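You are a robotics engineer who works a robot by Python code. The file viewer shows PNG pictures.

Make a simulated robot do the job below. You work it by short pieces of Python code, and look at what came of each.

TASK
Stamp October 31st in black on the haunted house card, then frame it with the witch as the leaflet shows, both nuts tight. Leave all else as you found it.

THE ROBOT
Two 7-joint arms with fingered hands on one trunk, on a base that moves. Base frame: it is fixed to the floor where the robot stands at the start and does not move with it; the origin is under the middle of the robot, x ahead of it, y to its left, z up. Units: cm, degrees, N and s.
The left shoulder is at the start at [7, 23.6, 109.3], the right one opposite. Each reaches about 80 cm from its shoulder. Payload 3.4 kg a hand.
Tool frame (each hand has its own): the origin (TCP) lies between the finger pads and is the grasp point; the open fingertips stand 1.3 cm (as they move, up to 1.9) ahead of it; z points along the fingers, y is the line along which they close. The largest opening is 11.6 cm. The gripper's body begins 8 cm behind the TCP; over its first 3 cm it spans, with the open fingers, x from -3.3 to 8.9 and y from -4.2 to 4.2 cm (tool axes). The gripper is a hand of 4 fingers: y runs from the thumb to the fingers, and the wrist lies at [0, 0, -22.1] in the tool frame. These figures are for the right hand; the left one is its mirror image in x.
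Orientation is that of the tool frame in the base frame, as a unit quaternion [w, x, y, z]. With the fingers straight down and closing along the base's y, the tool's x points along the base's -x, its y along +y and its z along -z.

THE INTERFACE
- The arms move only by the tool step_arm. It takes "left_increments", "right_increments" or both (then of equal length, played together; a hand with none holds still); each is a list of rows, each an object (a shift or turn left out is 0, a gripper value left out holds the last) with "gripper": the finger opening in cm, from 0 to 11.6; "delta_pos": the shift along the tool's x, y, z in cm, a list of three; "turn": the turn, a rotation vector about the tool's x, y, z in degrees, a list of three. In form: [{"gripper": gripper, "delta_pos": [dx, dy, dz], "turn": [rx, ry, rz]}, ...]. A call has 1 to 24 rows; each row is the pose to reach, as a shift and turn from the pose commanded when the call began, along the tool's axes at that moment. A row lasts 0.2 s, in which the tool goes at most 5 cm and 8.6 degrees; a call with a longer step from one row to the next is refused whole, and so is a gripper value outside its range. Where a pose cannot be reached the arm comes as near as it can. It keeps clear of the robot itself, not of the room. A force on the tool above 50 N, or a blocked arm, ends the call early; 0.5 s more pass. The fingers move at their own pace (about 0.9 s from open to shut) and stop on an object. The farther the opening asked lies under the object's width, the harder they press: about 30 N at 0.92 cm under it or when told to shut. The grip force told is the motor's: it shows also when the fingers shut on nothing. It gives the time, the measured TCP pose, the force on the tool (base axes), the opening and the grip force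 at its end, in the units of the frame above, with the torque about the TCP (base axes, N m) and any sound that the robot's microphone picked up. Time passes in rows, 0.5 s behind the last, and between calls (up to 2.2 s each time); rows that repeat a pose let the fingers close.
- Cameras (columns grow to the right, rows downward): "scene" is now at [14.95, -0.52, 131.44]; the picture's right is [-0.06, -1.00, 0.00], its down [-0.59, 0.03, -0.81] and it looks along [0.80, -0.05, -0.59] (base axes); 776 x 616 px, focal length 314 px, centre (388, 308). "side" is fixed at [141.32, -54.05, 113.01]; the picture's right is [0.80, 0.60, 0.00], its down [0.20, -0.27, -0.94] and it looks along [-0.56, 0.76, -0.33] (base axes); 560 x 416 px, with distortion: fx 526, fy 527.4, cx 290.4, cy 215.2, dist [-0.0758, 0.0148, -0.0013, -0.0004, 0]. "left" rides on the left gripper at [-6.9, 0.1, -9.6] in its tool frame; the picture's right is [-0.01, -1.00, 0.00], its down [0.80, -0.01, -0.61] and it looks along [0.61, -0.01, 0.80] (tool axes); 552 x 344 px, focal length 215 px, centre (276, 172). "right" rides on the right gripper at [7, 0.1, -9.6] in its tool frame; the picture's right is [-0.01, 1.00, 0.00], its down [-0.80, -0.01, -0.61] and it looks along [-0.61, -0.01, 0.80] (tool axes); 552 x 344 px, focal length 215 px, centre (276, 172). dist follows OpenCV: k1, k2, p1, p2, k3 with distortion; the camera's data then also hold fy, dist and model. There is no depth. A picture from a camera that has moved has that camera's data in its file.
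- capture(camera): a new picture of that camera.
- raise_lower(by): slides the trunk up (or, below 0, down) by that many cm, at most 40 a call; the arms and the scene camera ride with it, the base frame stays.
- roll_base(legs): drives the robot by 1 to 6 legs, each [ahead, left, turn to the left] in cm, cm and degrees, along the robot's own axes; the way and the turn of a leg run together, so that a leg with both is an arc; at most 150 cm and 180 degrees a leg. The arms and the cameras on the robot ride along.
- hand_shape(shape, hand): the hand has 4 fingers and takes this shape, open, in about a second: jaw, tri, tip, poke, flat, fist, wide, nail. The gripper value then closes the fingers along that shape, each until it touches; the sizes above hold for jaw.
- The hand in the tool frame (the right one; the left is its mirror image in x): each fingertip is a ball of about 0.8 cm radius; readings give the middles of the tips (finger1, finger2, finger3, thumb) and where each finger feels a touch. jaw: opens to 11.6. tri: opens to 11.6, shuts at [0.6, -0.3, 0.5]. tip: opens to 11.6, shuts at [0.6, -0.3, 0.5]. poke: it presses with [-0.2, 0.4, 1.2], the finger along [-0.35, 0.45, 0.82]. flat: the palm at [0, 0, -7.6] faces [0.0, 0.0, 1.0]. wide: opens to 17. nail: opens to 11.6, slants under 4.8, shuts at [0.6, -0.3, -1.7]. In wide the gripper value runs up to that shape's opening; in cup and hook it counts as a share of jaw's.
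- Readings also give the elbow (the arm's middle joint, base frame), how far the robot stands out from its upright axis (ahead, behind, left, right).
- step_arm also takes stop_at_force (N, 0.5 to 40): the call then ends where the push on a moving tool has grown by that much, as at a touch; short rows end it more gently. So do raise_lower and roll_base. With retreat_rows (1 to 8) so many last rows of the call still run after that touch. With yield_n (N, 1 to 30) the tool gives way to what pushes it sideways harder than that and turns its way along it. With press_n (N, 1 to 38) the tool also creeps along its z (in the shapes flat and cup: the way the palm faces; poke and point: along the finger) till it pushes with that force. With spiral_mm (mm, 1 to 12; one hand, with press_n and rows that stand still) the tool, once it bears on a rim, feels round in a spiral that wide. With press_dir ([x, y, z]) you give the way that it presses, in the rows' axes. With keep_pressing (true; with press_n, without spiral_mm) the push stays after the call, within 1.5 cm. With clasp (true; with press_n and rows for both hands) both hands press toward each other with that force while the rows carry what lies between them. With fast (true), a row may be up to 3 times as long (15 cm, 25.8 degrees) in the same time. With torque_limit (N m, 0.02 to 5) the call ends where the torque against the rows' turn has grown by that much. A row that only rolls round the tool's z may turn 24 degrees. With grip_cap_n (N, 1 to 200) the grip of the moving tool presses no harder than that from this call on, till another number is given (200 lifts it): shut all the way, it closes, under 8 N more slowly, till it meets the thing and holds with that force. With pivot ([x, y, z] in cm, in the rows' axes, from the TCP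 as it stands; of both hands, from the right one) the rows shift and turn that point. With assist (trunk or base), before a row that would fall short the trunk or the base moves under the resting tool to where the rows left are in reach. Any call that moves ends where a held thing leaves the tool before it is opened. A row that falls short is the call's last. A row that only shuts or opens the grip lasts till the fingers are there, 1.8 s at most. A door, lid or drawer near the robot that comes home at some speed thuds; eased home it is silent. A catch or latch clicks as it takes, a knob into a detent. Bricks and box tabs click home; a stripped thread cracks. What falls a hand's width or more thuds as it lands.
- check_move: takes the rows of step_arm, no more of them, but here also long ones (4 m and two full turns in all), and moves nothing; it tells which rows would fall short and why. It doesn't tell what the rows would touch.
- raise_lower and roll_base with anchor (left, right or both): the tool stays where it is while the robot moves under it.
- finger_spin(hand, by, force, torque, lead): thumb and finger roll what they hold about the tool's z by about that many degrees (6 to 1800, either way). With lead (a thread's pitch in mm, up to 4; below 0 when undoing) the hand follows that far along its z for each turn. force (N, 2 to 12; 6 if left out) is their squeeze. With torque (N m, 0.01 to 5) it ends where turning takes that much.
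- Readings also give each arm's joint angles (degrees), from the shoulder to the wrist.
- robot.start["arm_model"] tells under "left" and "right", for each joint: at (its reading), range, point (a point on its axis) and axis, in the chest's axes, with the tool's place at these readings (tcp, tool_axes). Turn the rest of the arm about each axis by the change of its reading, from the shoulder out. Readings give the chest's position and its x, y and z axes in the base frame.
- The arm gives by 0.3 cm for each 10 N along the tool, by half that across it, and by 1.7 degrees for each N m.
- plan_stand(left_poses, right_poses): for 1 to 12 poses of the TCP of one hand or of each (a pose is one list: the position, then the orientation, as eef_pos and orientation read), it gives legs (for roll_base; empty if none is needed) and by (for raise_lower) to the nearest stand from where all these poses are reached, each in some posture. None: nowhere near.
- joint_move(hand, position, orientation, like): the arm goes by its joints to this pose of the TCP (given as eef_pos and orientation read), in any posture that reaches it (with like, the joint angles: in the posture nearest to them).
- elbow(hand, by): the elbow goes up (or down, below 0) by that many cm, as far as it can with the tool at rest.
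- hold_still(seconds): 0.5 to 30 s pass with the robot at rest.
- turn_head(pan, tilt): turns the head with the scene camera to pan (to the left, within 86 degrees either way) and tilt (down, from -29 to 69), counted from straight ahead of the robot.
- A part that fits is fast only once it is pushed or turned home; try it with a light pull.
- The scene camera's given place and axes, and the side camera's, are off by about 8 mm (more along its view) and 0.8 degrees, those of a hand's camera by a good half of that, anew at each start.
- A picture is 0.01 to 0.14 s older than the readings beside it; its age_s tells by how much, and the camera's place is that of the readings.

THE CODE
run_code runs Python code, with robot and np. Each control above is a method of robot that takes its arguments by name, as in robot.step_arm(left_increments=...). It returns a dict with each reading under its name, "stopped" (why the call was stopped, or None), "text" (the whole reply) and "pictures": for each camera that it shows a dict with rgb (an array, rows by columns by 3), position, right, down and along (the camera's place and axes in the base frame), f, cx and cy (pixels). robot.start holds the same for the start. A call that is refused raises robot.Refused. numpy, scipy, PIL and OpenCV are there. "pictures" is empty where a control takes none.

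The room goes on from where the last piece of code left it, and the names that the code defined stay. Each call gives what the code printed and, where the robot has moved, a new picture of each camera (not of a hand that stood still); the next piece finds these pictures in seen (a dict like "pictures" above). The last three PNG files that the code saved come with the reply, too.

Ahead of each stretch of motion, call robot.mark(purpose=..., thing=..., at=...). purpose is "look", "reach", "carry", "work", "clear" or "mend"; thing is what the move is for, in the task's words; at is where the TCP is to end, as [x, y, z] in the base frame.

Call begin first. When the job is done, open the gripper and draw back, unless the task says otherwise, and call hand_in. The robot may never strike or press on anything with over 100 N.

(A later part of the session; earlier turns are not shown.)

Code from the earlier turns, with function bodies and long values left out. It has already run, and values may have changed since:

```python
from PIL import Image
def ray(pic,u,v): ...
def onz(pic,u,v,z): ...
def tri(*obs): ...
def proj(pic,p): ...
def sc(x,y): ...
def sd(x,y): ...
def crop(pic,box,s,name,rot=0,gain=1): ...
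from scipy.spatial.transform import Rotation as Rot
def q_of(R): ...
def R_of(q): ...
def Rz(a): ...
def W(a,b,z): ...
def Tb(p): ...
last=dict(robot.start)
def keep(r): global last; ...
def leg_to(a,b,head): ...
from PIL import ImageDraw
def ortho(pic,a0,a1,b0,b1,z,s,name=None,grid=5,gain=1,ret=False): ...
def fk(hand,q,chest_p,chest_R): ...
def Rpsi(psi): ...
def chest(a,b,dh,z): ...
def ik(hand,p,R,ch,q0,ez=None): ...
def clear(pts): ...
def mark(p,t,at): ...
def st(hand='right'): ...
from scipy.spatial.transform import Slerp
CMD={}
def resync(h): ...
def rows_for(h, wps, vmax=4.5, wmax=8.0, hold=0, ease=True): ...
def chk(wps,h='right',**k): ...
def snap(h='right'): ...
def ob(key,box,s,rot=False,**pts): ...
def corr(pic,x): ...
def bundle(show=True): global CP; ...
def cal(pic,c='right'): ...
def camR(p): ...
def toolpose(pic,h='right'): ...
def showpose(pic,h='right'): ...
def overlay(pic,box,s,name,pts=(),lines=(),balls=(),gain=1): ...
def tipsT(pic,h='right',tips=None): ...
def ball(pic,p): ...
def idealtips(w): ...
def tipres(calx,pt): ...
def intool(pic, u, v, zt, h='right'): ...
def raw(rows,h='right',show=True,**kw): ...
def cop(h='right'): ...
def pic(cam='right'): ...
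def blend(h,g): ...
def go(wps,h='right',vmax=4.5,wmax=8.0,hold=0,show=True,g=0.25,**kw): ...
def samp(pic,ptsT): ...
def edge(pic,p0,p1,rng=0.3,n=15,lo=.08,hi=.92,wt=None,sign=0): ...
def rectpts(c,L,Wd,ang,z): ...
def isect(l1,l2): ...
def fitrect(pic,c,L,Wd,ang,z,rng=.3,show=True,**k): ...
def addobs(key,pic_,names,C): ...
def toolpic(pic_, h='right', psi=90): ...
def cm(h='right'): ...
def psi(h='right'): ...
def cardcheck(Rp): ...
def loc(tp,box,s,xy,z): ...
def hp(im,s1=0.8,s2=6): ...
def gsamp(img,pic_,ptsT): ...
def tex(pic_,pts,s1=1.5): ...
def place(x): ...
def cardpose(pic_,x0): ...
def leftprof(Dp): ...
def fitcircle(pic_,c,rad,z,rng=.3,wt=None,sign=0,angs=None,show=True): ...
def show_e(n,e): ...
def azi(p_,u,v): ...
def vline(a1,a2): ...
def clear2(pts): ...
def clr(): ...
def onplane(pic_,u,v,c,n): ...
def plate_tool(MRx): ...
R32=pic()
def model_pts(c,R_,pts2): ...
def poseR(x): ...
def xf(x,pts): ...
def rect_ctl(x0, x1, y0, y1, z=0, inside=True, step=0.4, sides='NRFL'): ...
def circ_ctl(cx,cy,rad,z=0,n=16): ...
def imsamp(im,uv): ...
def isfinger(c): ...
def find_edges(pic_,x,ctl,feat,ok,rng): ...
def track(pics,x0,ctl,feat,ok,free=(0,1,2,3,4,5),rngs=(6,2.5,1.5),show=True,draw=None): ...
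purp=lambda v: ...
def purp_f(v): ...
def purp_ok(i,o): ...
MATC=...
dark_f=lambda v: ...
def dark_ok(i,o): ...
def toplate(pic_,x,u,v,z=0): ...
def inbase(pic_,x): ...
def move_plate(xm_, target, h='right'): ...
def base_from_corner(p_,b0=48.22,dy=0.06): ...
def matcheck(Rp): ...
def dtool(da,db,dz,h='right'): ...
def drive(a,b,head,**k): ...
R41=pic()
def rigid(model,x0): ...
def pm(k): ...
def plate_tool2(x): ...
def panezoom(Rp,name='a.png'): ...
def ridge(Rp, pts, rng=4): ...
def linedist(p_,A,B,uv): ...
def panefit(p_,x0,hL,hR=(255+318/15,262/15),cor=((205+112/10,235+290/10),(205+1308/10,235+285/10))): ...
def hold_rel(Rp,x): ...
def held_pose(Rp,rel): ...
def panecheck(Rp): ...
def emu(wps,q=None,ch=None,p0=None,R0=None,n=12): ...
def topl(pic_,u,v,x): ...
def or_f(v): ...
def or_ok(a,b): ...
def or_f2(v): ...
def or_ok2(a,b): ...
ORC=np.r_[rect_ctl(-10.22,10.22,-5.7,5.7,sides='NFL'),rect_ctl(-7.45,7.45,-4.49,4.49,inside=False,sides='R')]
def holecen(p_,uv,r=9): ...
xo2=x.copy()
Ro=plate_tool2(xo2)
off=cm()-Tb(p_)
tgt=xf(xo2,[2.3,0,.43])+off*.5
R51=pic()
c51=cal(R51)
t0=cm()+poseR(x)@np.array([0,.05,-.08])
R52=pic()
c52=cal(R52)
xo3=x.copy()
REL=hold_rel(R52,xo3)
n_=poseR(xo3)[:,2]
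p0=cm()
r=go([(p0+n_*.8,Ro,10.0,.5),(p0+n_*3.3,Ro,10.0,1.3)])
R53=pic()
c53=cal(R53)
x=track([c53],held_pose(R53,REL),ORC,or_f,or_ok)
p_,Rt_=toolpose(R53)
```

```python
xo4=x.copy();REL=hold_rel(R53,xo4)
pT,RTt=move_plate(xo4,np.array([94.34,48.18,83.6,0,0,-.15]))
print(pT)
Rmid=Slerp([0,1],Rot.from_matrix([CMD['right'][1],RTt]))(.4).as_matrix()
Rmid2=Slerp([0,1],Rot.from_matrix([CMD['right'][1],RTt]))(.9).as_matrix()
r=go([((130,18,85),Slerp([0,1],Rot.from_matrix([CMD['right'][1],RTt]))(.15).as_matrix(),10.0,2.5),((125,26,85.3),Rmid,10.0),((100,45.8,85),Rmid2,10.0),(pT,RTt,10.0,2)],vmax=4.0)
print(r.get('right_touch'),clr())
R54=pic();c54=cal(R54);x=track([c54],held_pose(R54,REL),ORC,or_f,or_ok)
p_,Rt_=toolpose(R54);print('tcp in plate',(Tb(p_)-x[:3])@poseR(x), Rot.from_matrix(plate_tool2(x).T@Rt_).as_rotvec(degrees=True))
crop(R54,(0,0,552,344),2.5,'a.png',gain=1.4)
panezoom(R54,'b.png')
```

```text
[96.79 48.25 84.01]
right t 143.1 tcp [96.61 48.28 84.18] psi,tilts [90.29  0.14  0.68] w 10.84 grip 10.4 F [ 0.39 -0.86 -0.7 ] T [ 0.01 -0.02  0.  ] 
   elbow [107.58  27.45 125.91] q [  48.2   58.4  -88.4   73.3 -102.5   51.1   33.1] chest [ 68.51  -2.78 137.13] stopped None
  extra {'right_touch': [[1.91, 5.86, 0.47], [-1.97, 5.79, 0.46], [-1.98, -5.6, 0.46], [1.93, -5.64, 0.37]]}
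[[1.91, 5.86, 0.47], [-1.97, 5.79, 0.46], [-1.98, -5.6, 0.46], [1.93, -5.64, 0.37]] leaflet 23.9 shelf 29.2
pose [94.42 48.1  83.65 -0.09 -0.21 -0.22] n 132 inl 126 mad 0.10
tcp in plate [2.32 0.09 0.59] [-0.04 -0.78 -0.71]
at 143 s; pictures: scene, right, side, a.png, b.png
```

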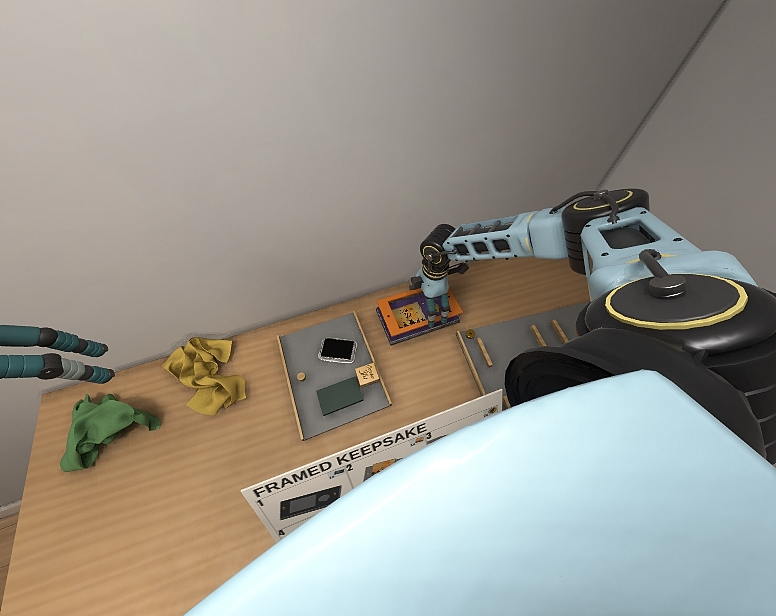

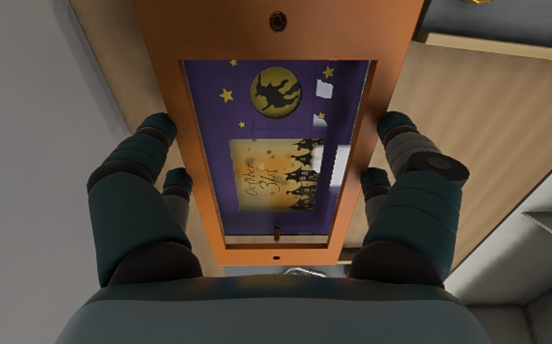

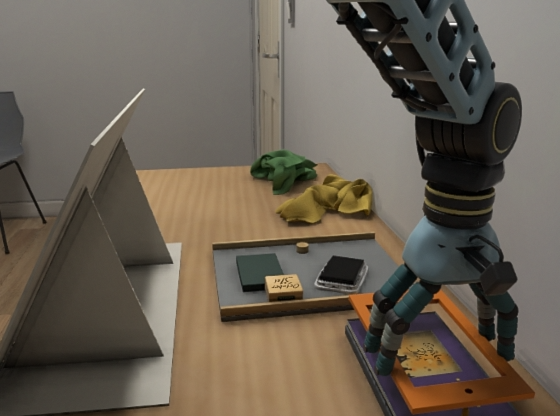

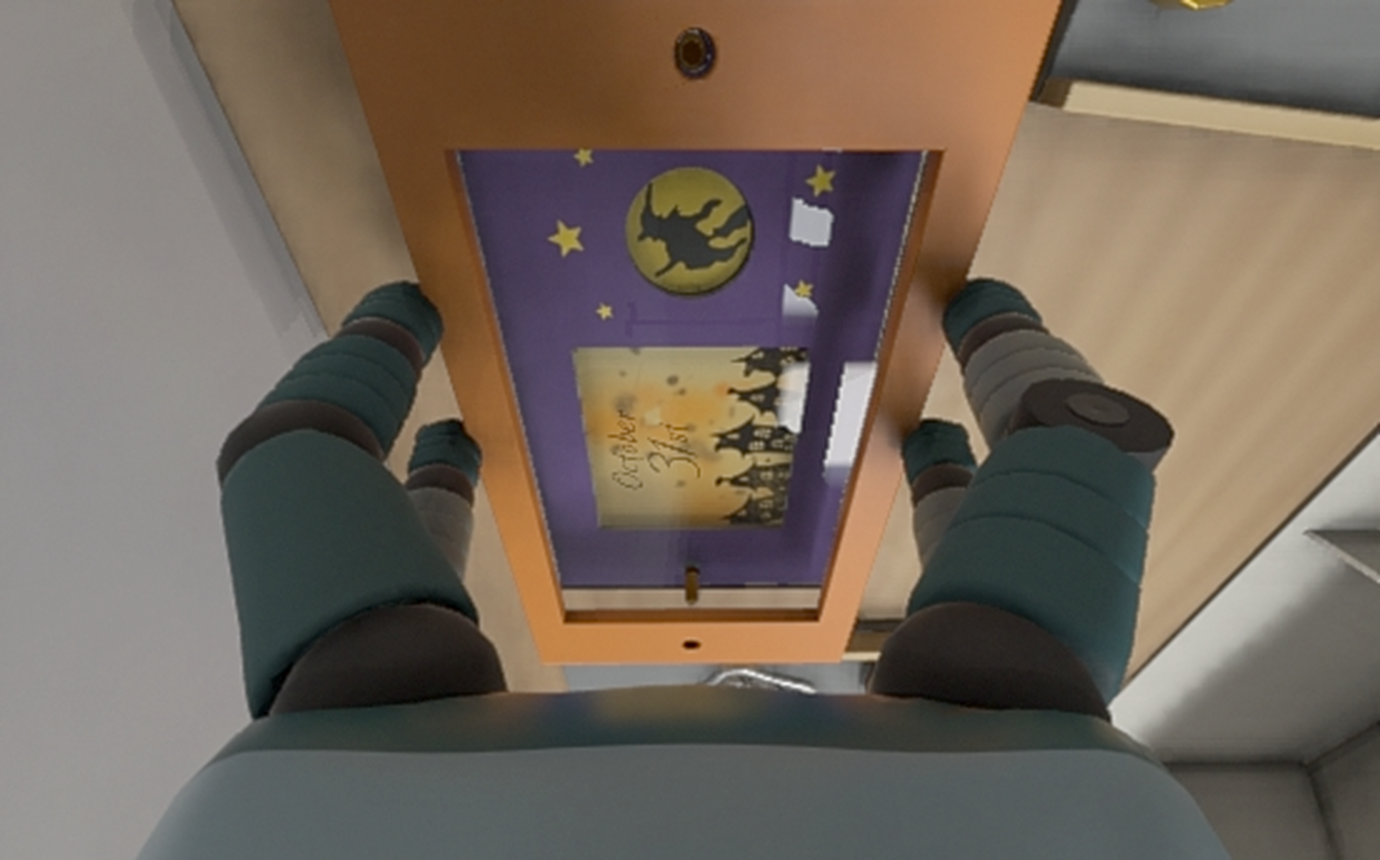

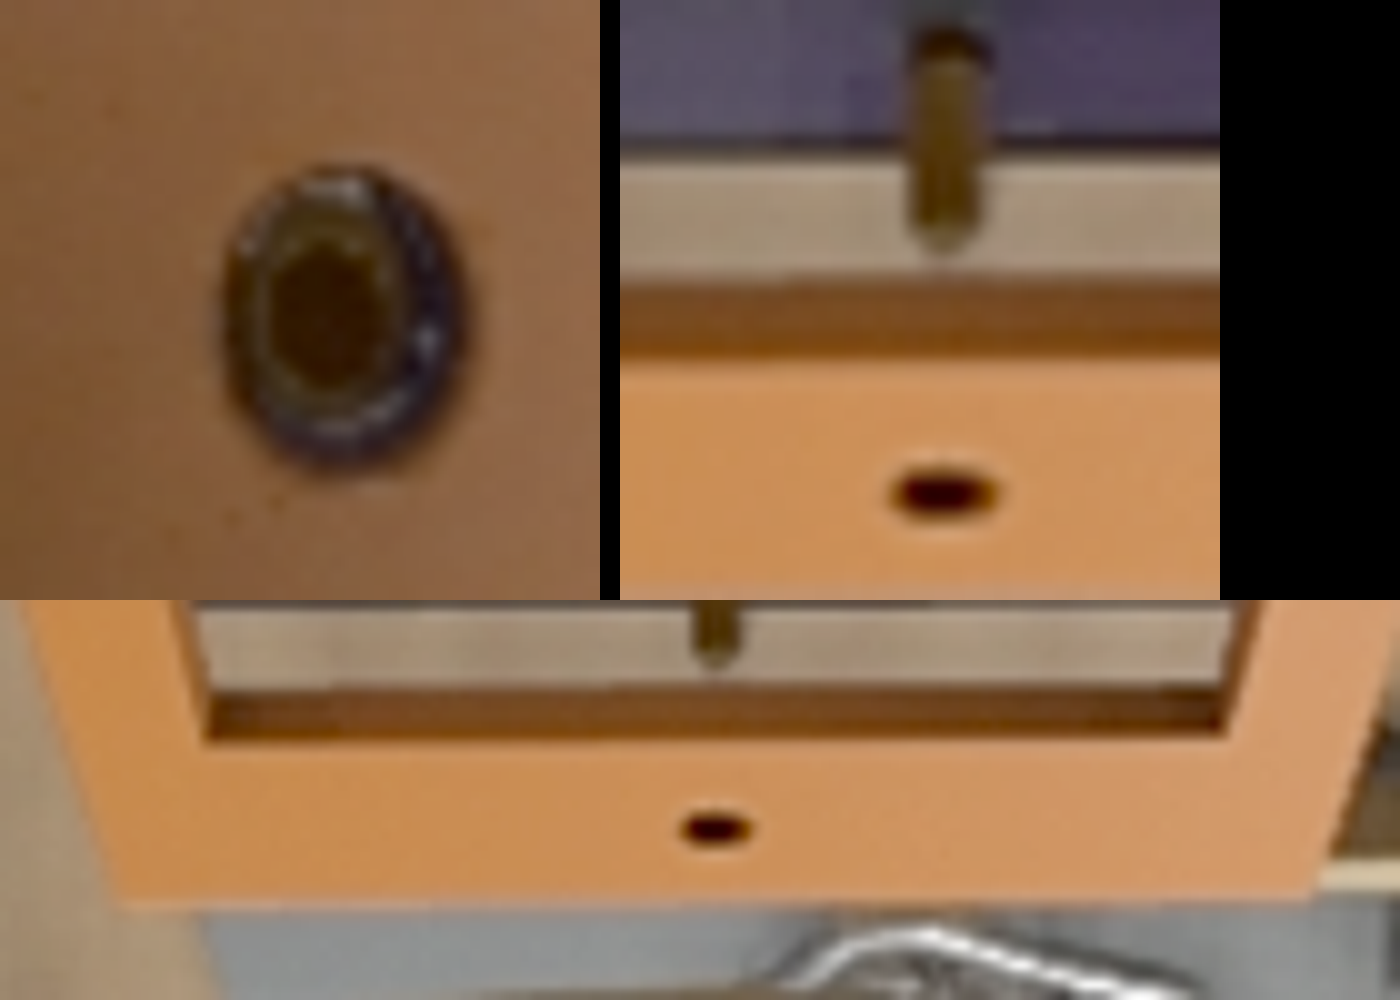

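```python
x5=x.copy()
bRt=Tb(onz(c54,276.67,20.7,81.7));hRt=onplane(c54,278.0,21.2,x5[:3],poseR(x5)[:,2])
bLt=Tb(onz(c54,276.6,240.6,81.7));hLt=onplane(c54,*holecen(R54,(276,257.5),5),x5[:3],poseR(x5)[:,2])
print('R bolt',bRt,'hole',hRt,xf(x5,[8.92,0,0]));print('L bolt',bLt,'hole',hLt,xf(x5,[-8.92,0,0]))
xmat=track([c54],[94.33,48.2,79.78,0,0,-.1],MATC,purp_f,purp_ok,free=(0,1,2,5),draw='a.png')
print(xf(xmat,[8.94,-.04,1.9]),xf(xmat,[-8.88,0,1.9]))
```

```text
R bolt [103.23  48.11  81.7 ] hole [103.3   48.07  83.68] [103.34  48.06  83.68]
L bolt [85.4  48.12 81.7 ] hole [85.51 48.14 83.62] [85.5  48.13 83.62]
pose [94.14 48.1  79.73  0.    0.    0.14] n 185 inl 135 mad 0.27
[103.08  48.09  81.63] [85.26 48.08 81.63]
at 143 s; pictures: a.png
```

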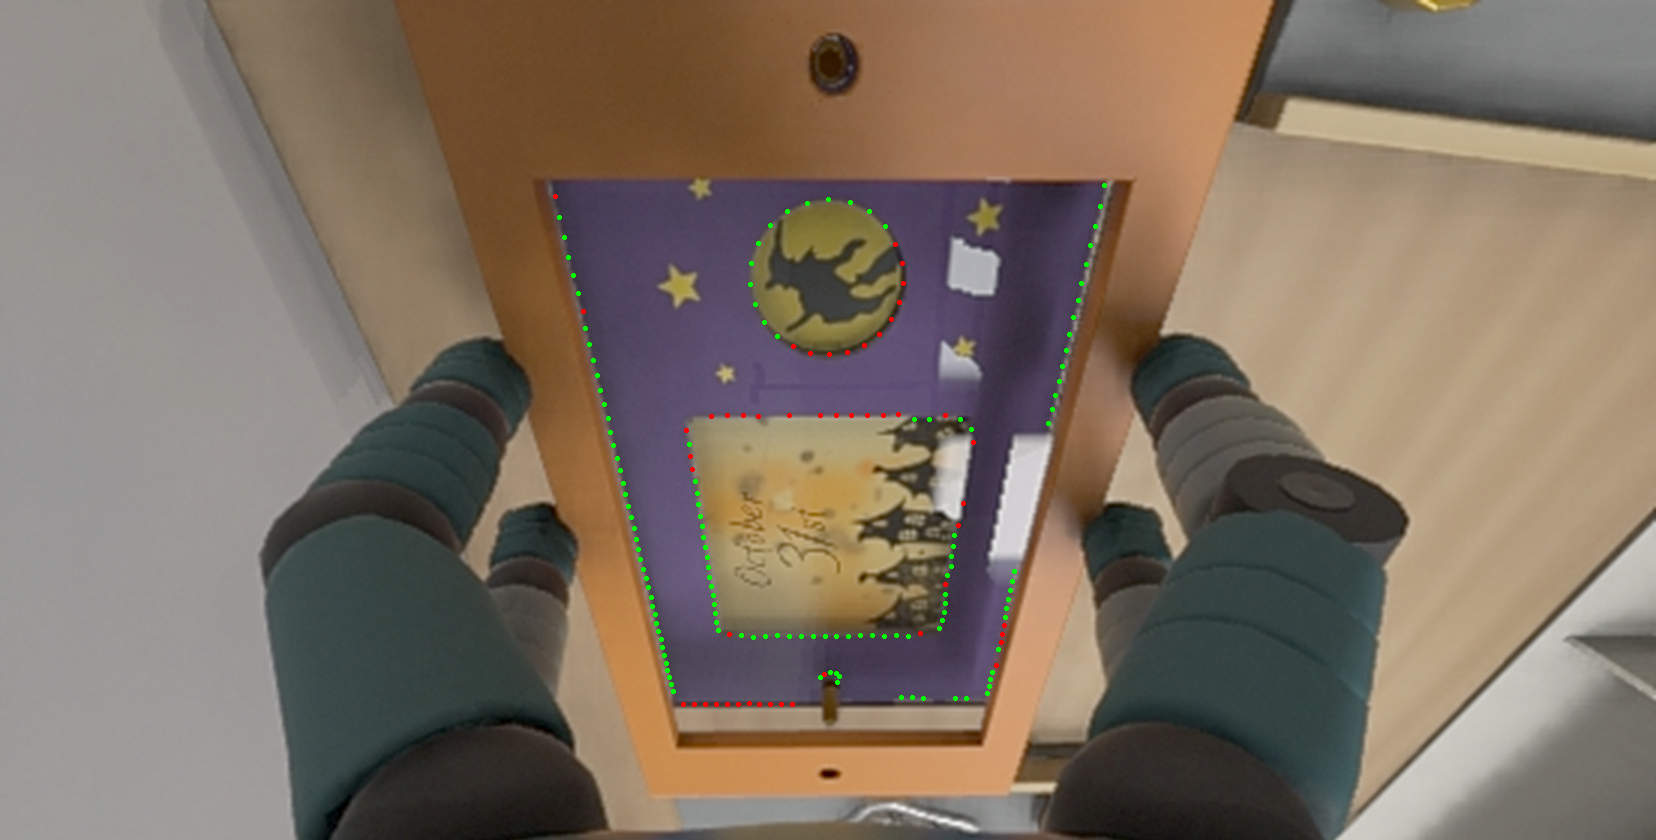

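```python
REL=hold_rel(R54,x5)
pT,RTt=move_plate(x5,np.r_[x5[0]-.07,x5[1]+.01,82.5,0,0,x5[5]+.15])
r=go([(pT,RTt,10.0)],vmax=.6)
print(r.get('right_touch'))
R55=pic();c55=cal(R55);x=track([c55],held_pose(R55,REL),ORC,or_f,or_ok)
p_,Rt_=toolpose(R55);print('tcp in plate',(Tb(p_)-x[:3])@poseR(x), Rot.from_matrix(plate_tool2(x).T@Rt_).as_rotvec(degrees=True))
panezoom(R55,'b.png')
```

```text
right t 144.1 tcp [96.67 48.18 83.07] psi,tilts [90.29  0.1   0.58] w 10.84 grip 9.7 F [-0.16 -0.56 -0.4 ] T [0.03 0.01 0.02] 
   elbow [107.09  27.21 125.14] q [  47.1   56.6  -88.5   70.6 -102.3   49.7   32.2] chest [ 68.51  -2.78 137.13] stopped None
  extra {'right_touch': [[1.95, 5.87, 0.56], [-1.94, 5.82, 0.43], [-1.96, -5.6, 0.49], [1.89, -5.56, 0.35]]}
[[1.95, 5.87, 0.56], [-1.94, 5.82, 0.43], [-1.96, -5.6, 0.49], [1.89, -5.56, 0.35]]
pose [94.24 48.16 82.44  0.09 -0.23 -0.2 ] n 131 inl 126 mad 0.11
tcp in plate [2.32 0.09 0.59] [-0.09 -0.75 -0.69]
at 144 s; pictures: scene, right, side, b.png
```

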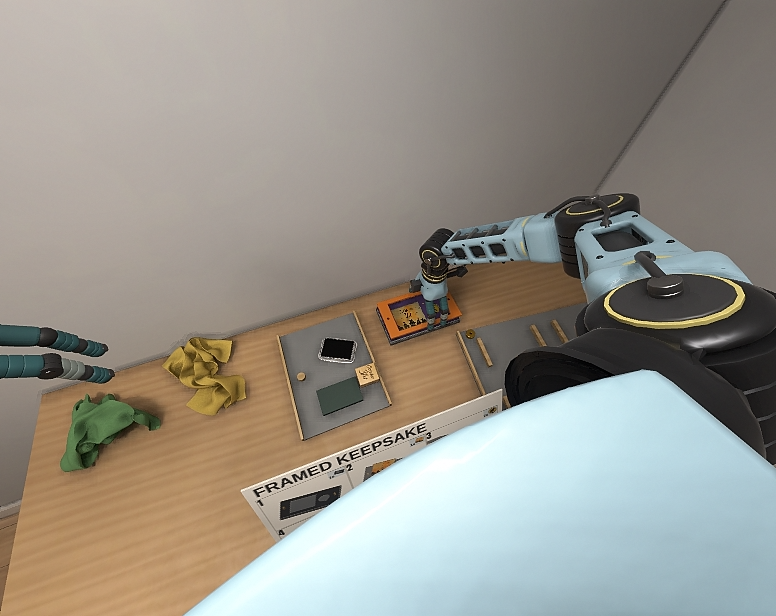

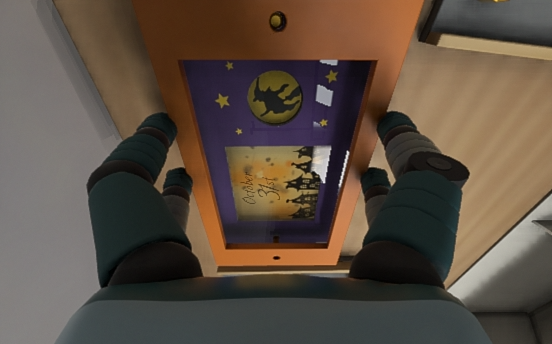

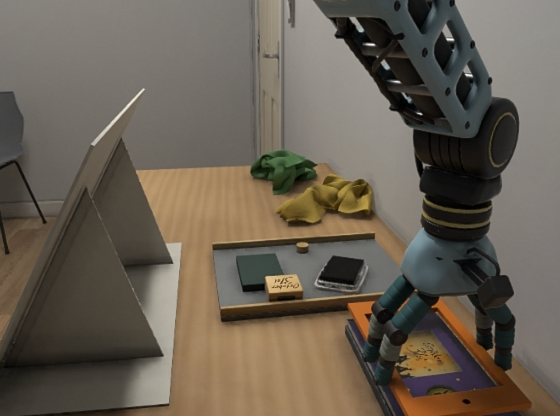

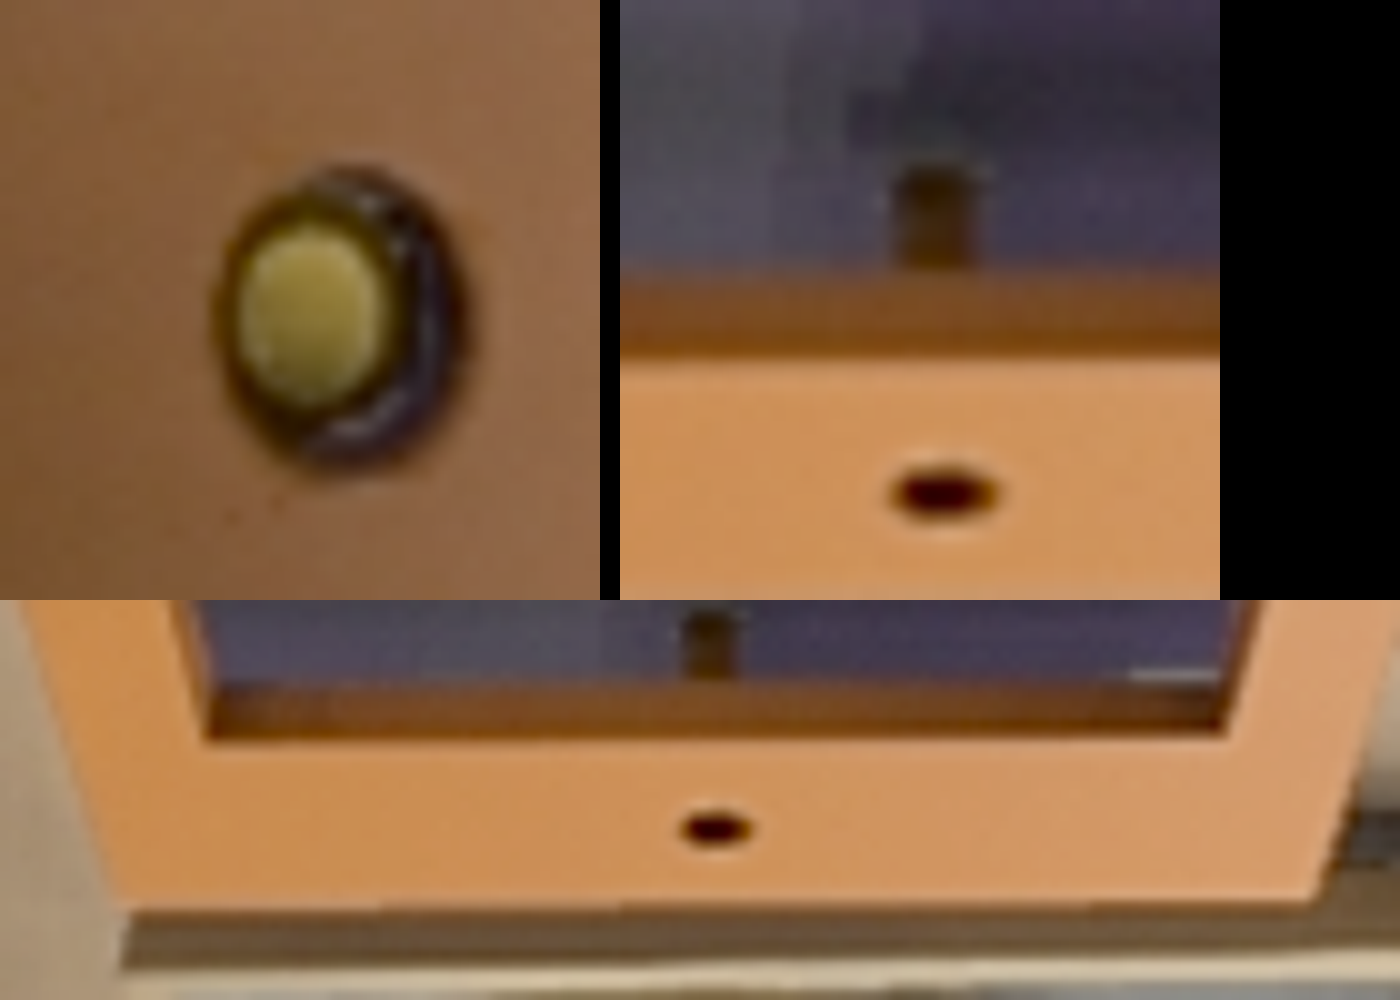

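```python
x6=x.copy()
bRt=Tb(onz(c55,255+308/15,312/15,81.7));hRt=onplane(c55,278.0,21.3,x6[:3],poseR(x6)[:,2])
bLf=Tb(onz(c55,255+(934-620)/15,225+185/15,79.85));hLt=onplane(c55,*holecen(R55,(276,257.5),5),x6[:3],poseR(x6)[:,2])
print('R bolt',bRt,'hole',hRt,'diff',hRt-bRt);print('L bolt',bLf,'hole',hLt,'diff',hLt-bLf)
print(cm(),Tb(toolpose(R55)[0]))
```

```text
R bolt [103.1   48.23  81.7 ] hole [103.12  48.13  82.48] diff [ 0.02 -0.1   0.78]
L bolt [84.87 48.25 79.85] hole [85.34 48.21 82.41] diff [ 0.47 -0.05  2.56]
[96.67 48.25 82.94] [96.56 48.24 83.04]
at 144 s; pictures: none, as the robot has not moved
```

```python
p0=cm();Rr=Rot.from_rotvec([0,0,np.radians(.12)]).as_matrix()@CMD['right'][1]
r=go([(p0+[0,.09,-.12],Rr,10.0,.12),(p0+[0,.08,-.9],Rr,10.0,.2),(p0+[0,.06,-2.05],Rr,10.0,.3)],stop_at_force=3)
print(r.get('right_touch'))
R56=pic();c56=cal(R56);x=track([c56],held_pose(R56,hold_rel(R55,x6)),ORC,or_f,or_ok)
p_,Rt_=toolpose(R56);print('tcp in plate',(Tb(p_)-x[:3])@poseR(x), Rot.from_matrix(plate_tool2(x).T@Rt_).as_rotvec(degrees=True))
panezoom(R56,'b.png');crop(pic('side'),(330,260,560,416),5,'a.png',gain=1.3)
```

```text
right t 146.6 tcp [96.69 48.5  81.69] psi,tilts [90.3   0.97  0.6 ] w 10.42 grip 10.0 F [0.1  4.88 9.2 ] T [-0.58 -0.06  0.01] 
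   elbow [105.86  27.62 124.4 ] q [  46.3   53.4  -88.    65.1 -100.2   49.7   29. ] chest [ 68.34  -2.79 137.07] stopped stopped in row 9 (right hand): the force on the tool changed by as much as was asked; the commanded pose now lies on the row's line, as far along as the tool got
  extra {'right_touch': [[1.95, 5.63, 1.07], [-1.84, 5.72, 1.25], [-1.88, -5.3, 0.78], [1.81, -5.26, 0.58]], 'stopped in row 9 (right hand)': "the force on the tool changed by as much as was asked; the commanded pose now lies on the row's line, as far along as the tool got"}
[[1.95, 5.63, 1.07], [-1.84, 5.72, 1.25], [-1.88, -5.3, 0.78], [1.81, -5.26, 0.58]]
pose [94.35 48.18 80.86  0.99  0.16 -0.14] n 120 inl 117 mad 0.10
tcp in plate [2.31 0.41 0.94] [-1.99 -0.44 -0.45]
at 147 s; pictures: scene, right, side, b.png, a.png
```

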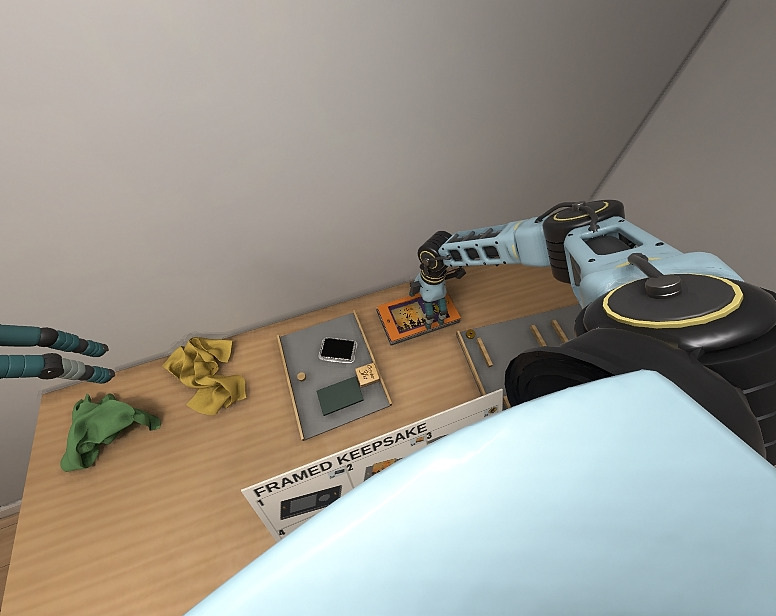

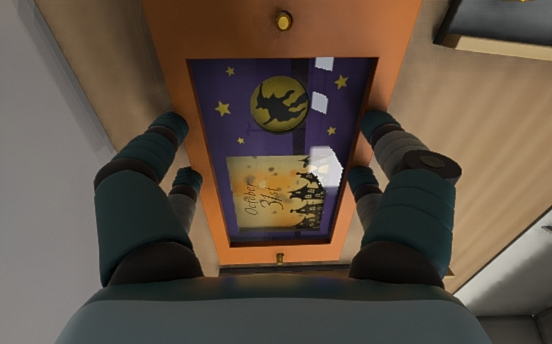

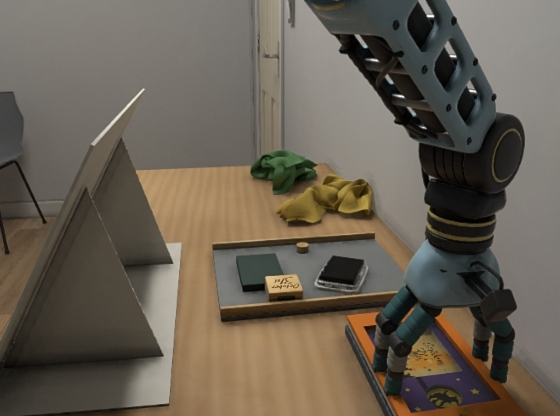

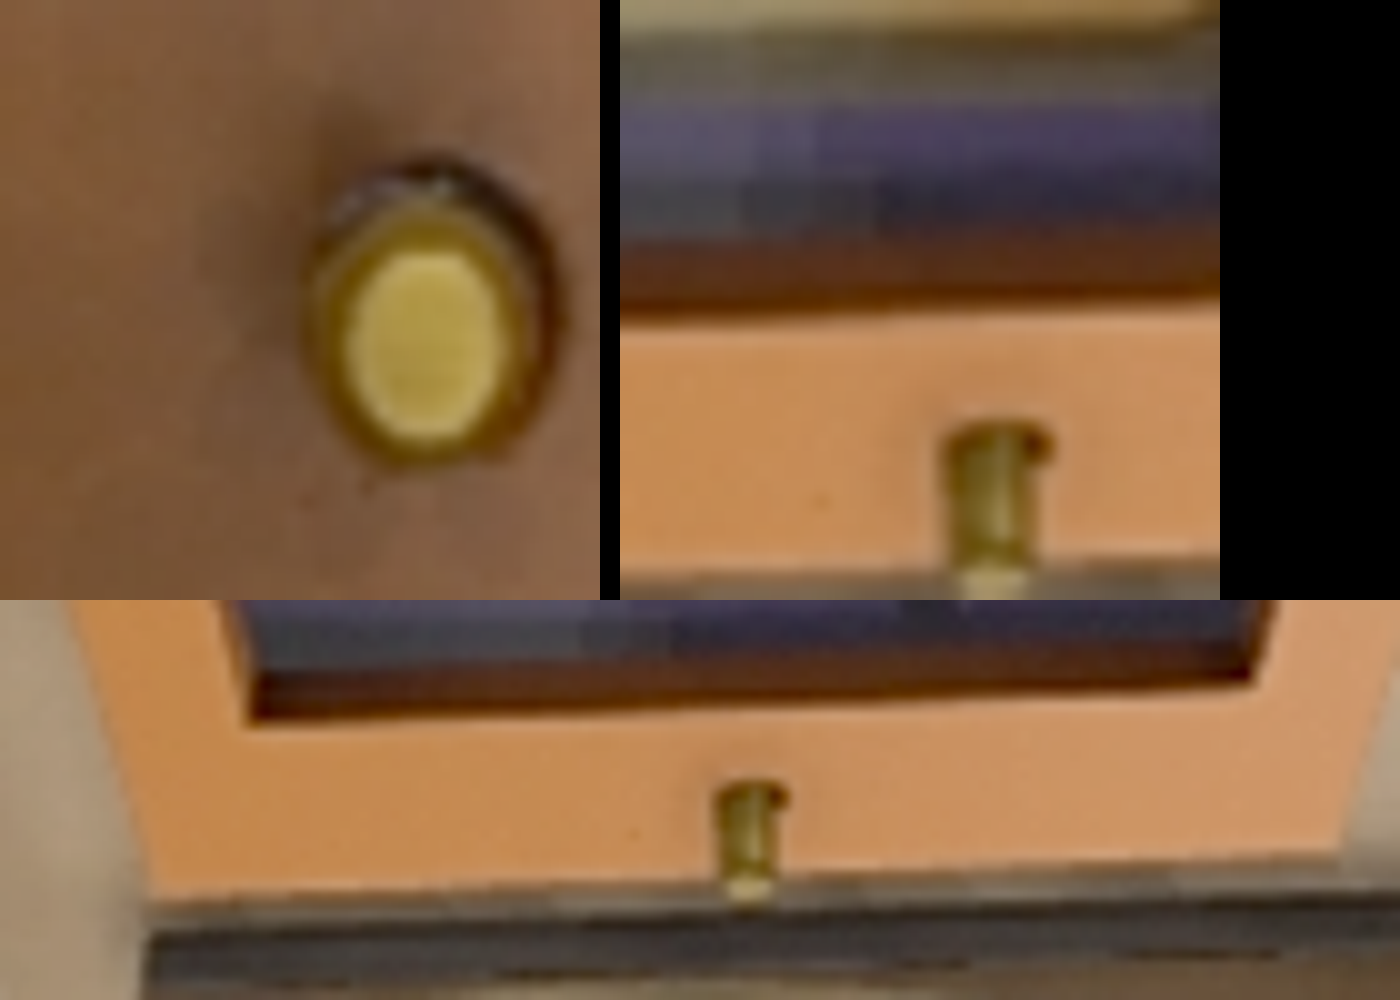

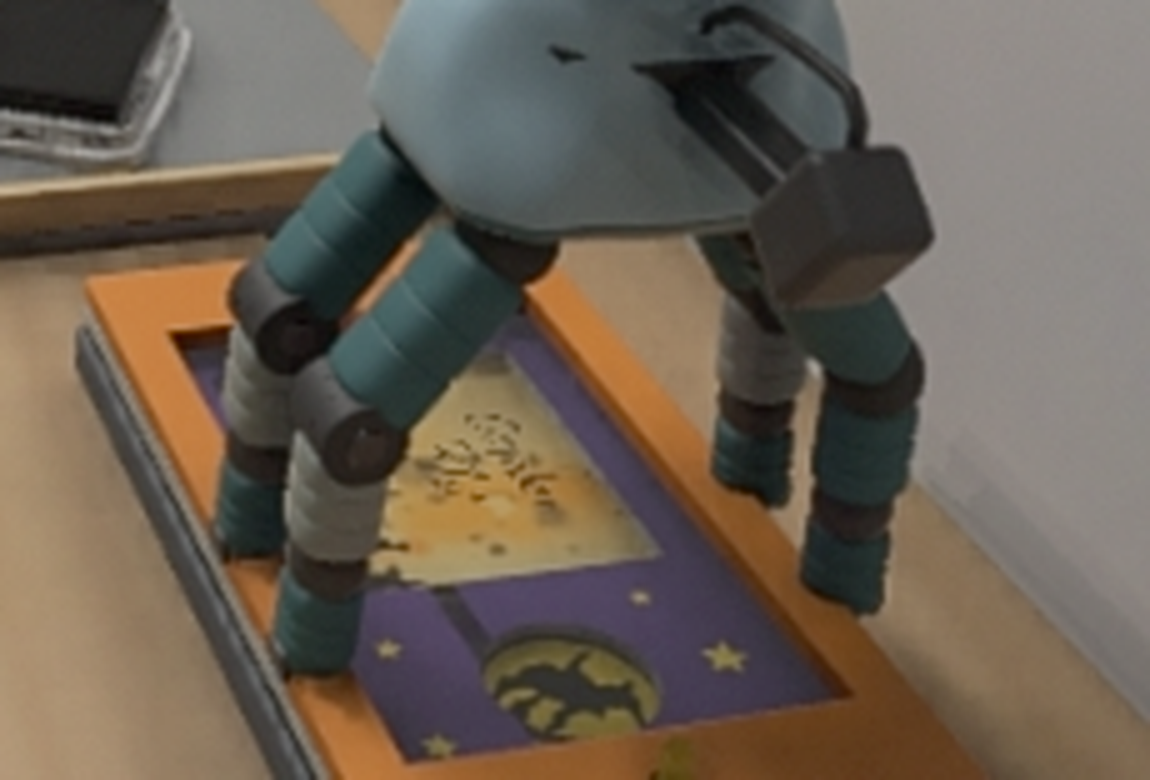

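```python
p0=cm()
mark('clear','orange frame front',(97,47.5,87))
r=go([(p0+[0,-.1,.15],90,12.6,.1),(p0+[0,-.1,1.2],90,12.6,1.0),((97.5,47.5,87),90,11.6)],vmax=2.5,grip_cap_n=200)
R57=pic();c57=cal(R57);x=track([c57],[94.33,48.2,80.5,0,0,-.1],ORC,or_f,or_ok);xF=x.copy()
crop(R57,(0,0,552,344),2.5,'b.png',gain=1.4);S57=pic('side');crop(S57,(330,260,560,416),5,'a.png',gain=1.3)
```

```text
right t 149.1 tcp [97.72 47.33 86.56] psi,tilts [90.18 -0.15 -0.06] w 11.6 grip 0.1 F [-0.37 -0.34  0.  ] T [0.01 0.01 0.03] 
   elbow [109.62  25.87 127.45] q [  48.9   64.4  -87.8   81.7 -104.7   53.2   36.3] chest [ 68.53  -2.75 137.1 ] stopped None
pose [94.34 48.12 80.78 -0.01  0.04 -0.06] n 149 inl 148 mad 0.02
at 149 s; pictures: scene, right, side, b.png, a.png
```

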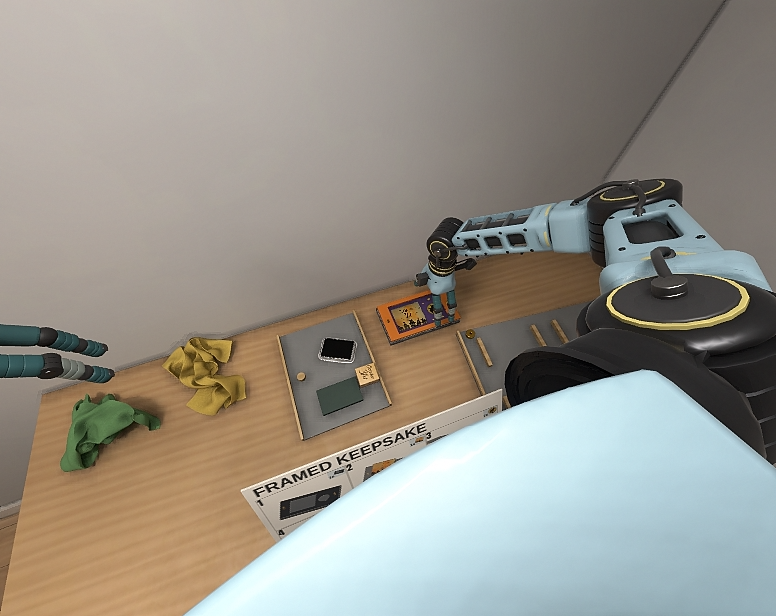

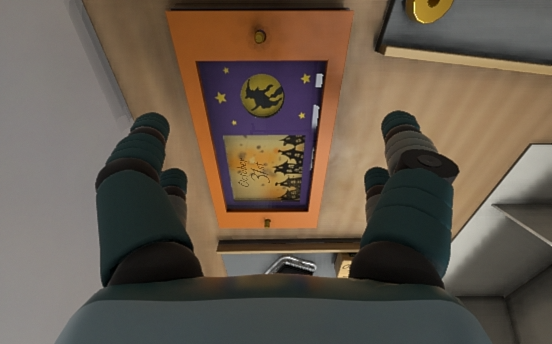

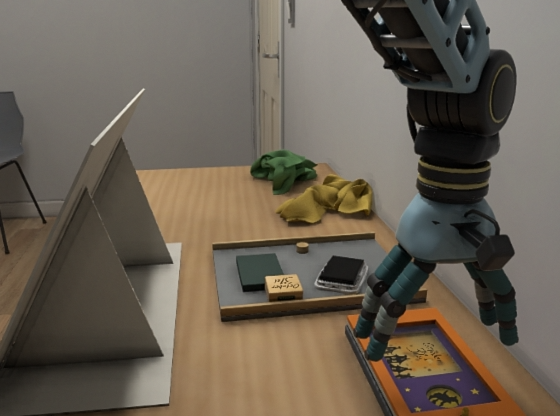

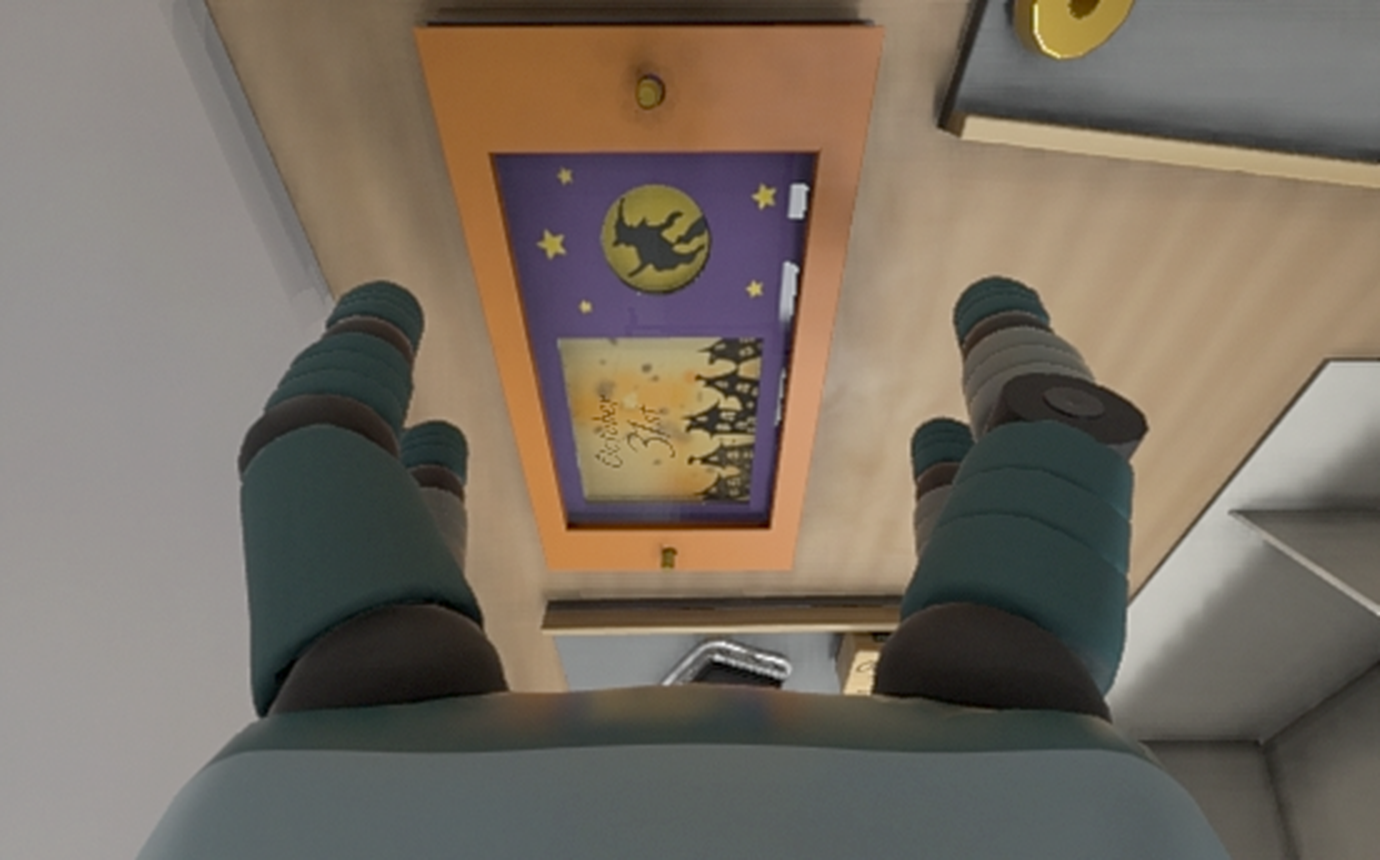

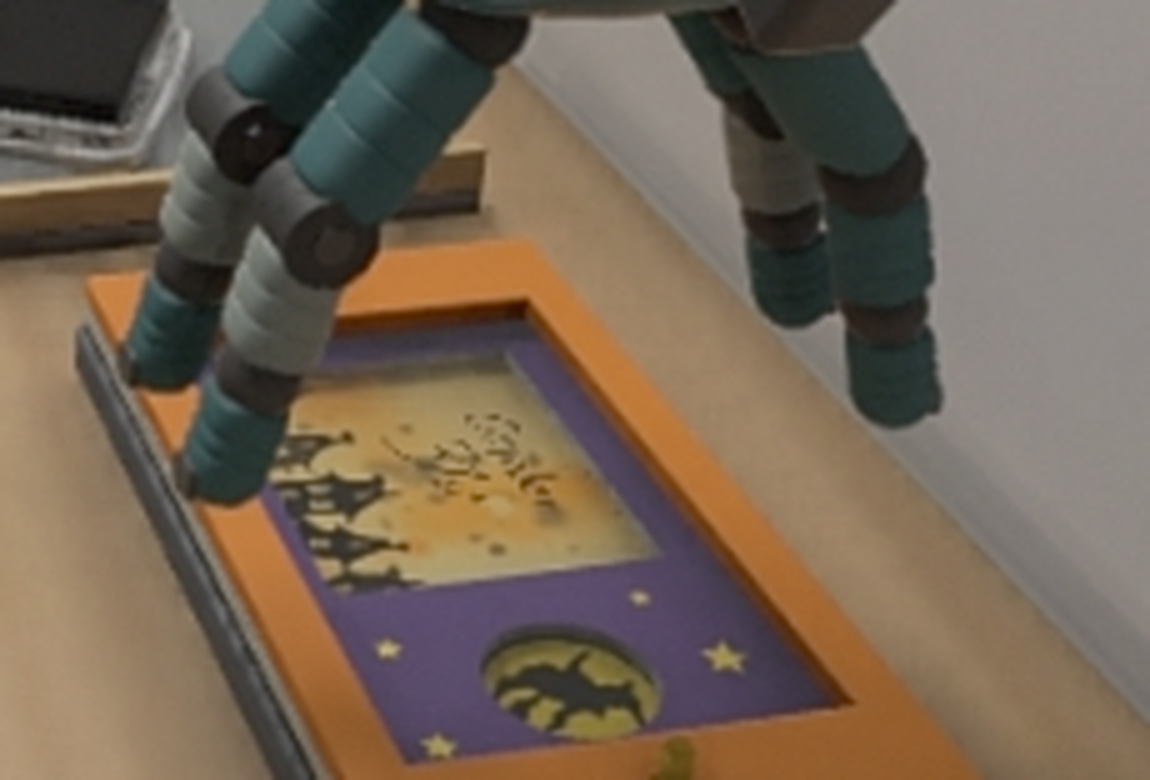

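```python
N1=np.array([105.05,37.45,79.6]);N2=np.array([146.1,18.7,79.6])
def sheet(pt,name,half=3.2):
    tiles=[]
    for k,v in list(globals().items()):
        if isinstance(v,dict) and 'rgb' in v and k[0] in 'RVSL' and k[1:].isdigit():
            p=W(*pt);d=p-np.array(v['position']);zc=d@np.array(v['along'])
            if zc<=1: continue
            u,w=proj(v,p)[0];H,Wd=v['rgb'].shape[:2]
            if not(0<u<Wd and 0<w<H): continue
            rr=half*v['f']/zc
            a=(255*(v['rgb']/255.)**(1/1.3)).astype(np.uint8)
            im=Image.fromarray(a).crop((int(u-rr),int(w-rr),int(u+rr),int(w+rr))).resize((280,280),Image.BICUBIC)
            ImageDraw.Draw(im).text((3,3),k+' %.0f'%np.linalg.norm(d),fill=(255,0,0));tiles.append((zc/v['f'],im))
    tiles.sort(key=lambda t:t[0]);tiles=tiles[:20]
    S=Image.new('RGB',(1400,280*((len(tiles)+4)//5)))
    for i,(_,im) in enumerate(tiles): S.paste(im,(280*(i%5),280*(i//5)))
    S.save(name)
sheet(N1,'a.png');sheet(N2,'b.png')
```

```text
at 149 s; pictures: a.png, b.png
```

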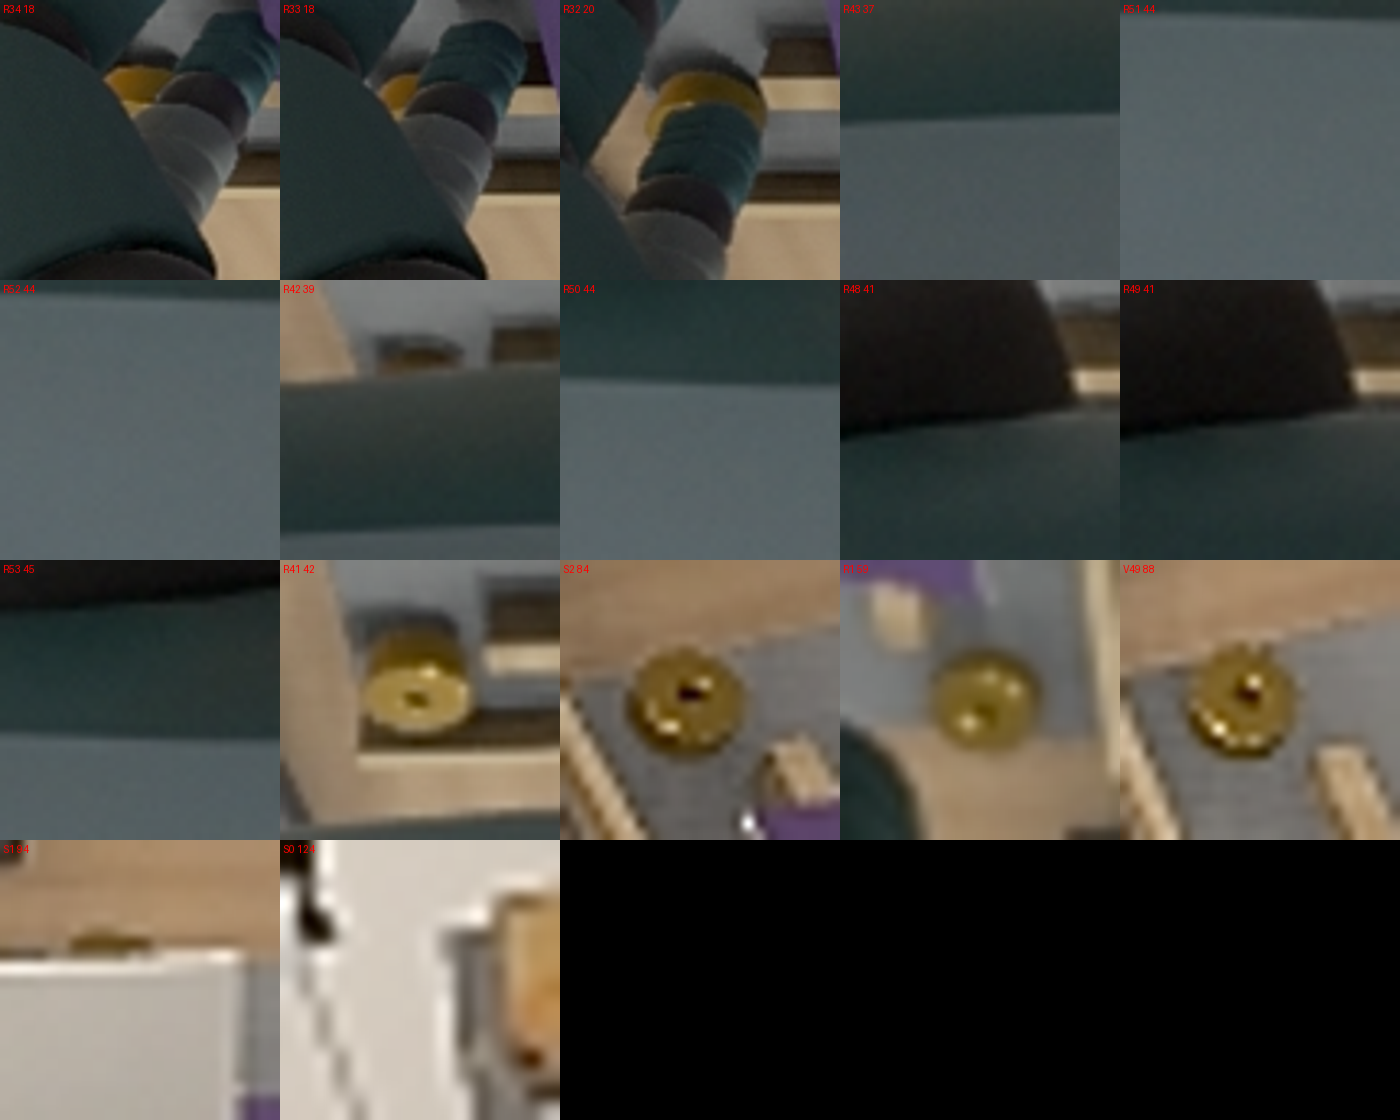

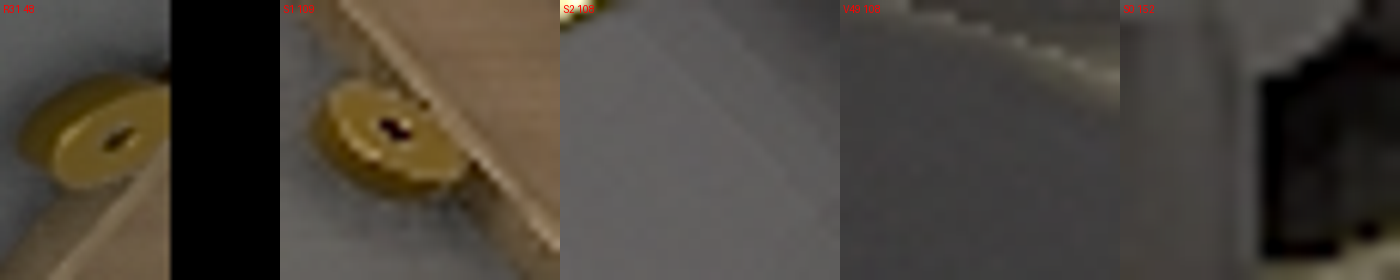

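```python
c41=cal(R41);c32=cal(R32)
def ring(c,rad,z,n=48): t=np.linspace(0,2*np.pi,n);return np.c_[c[0]+rad*np.cos(t),c[1]+rad*np.sin(t),np.full(n,z)]
ims=[]
for c_,hw in((c41,22),(c32,45),(c57,50)):
    u,v=proj(c_,W(*N1))[0];box=(int(u-hw),int(v-hw),int(u+hw),int(v+hw))
    overlay(c_,box,690/(2*hw),'t.png',lines=[ring(N1,1.2,80.1),ring(N1,1.2,78.75)],gain=1.4);ims.append(Image.open('t.png').copy());print(box)
S=Image.new('RGB',(1400,1400));[S.paste(im,(700*(i%2),700*(i//2))) for i,im in enumerate(ims)]
S.paste(ortho(c57,99,111,31,43,80.1,57,grid=1,gain=1.3),(700,700))
S.save('a.png')
for k in ('S0','S1','S2','V1','V2','L1','L2','R1','R2'):
    v=globals()[k];print(k,type(v),v['rgb'].shape if isinstance(v,dict) and 'rgb' in v else list(v.keys()))
```

```text
(225, 235, 269, 279)
(141, 129, 231, 219)
(379, -50, 479, 49)
S0 <class 'dict'> (616, 776, 3)
S1 <class 'dict'> (616, 776, 3)
S2 <class 'dict'> (616, 776, 3)
V1 <class 'dict'> ['scene', 'right', 'left', 'side']
V2 <class 'dict'> ['scene', 'right', 'left', 'side']
L1 <class 'dict'> (344, 552, 3)
L2 <class 'dict'> (344, 552, 3)
R1 <class 'dict'> (344, 552, 3)
R2 <class 'dict'> (344, 552, 3)
at 149 s; pictures: t.png, a.png
```

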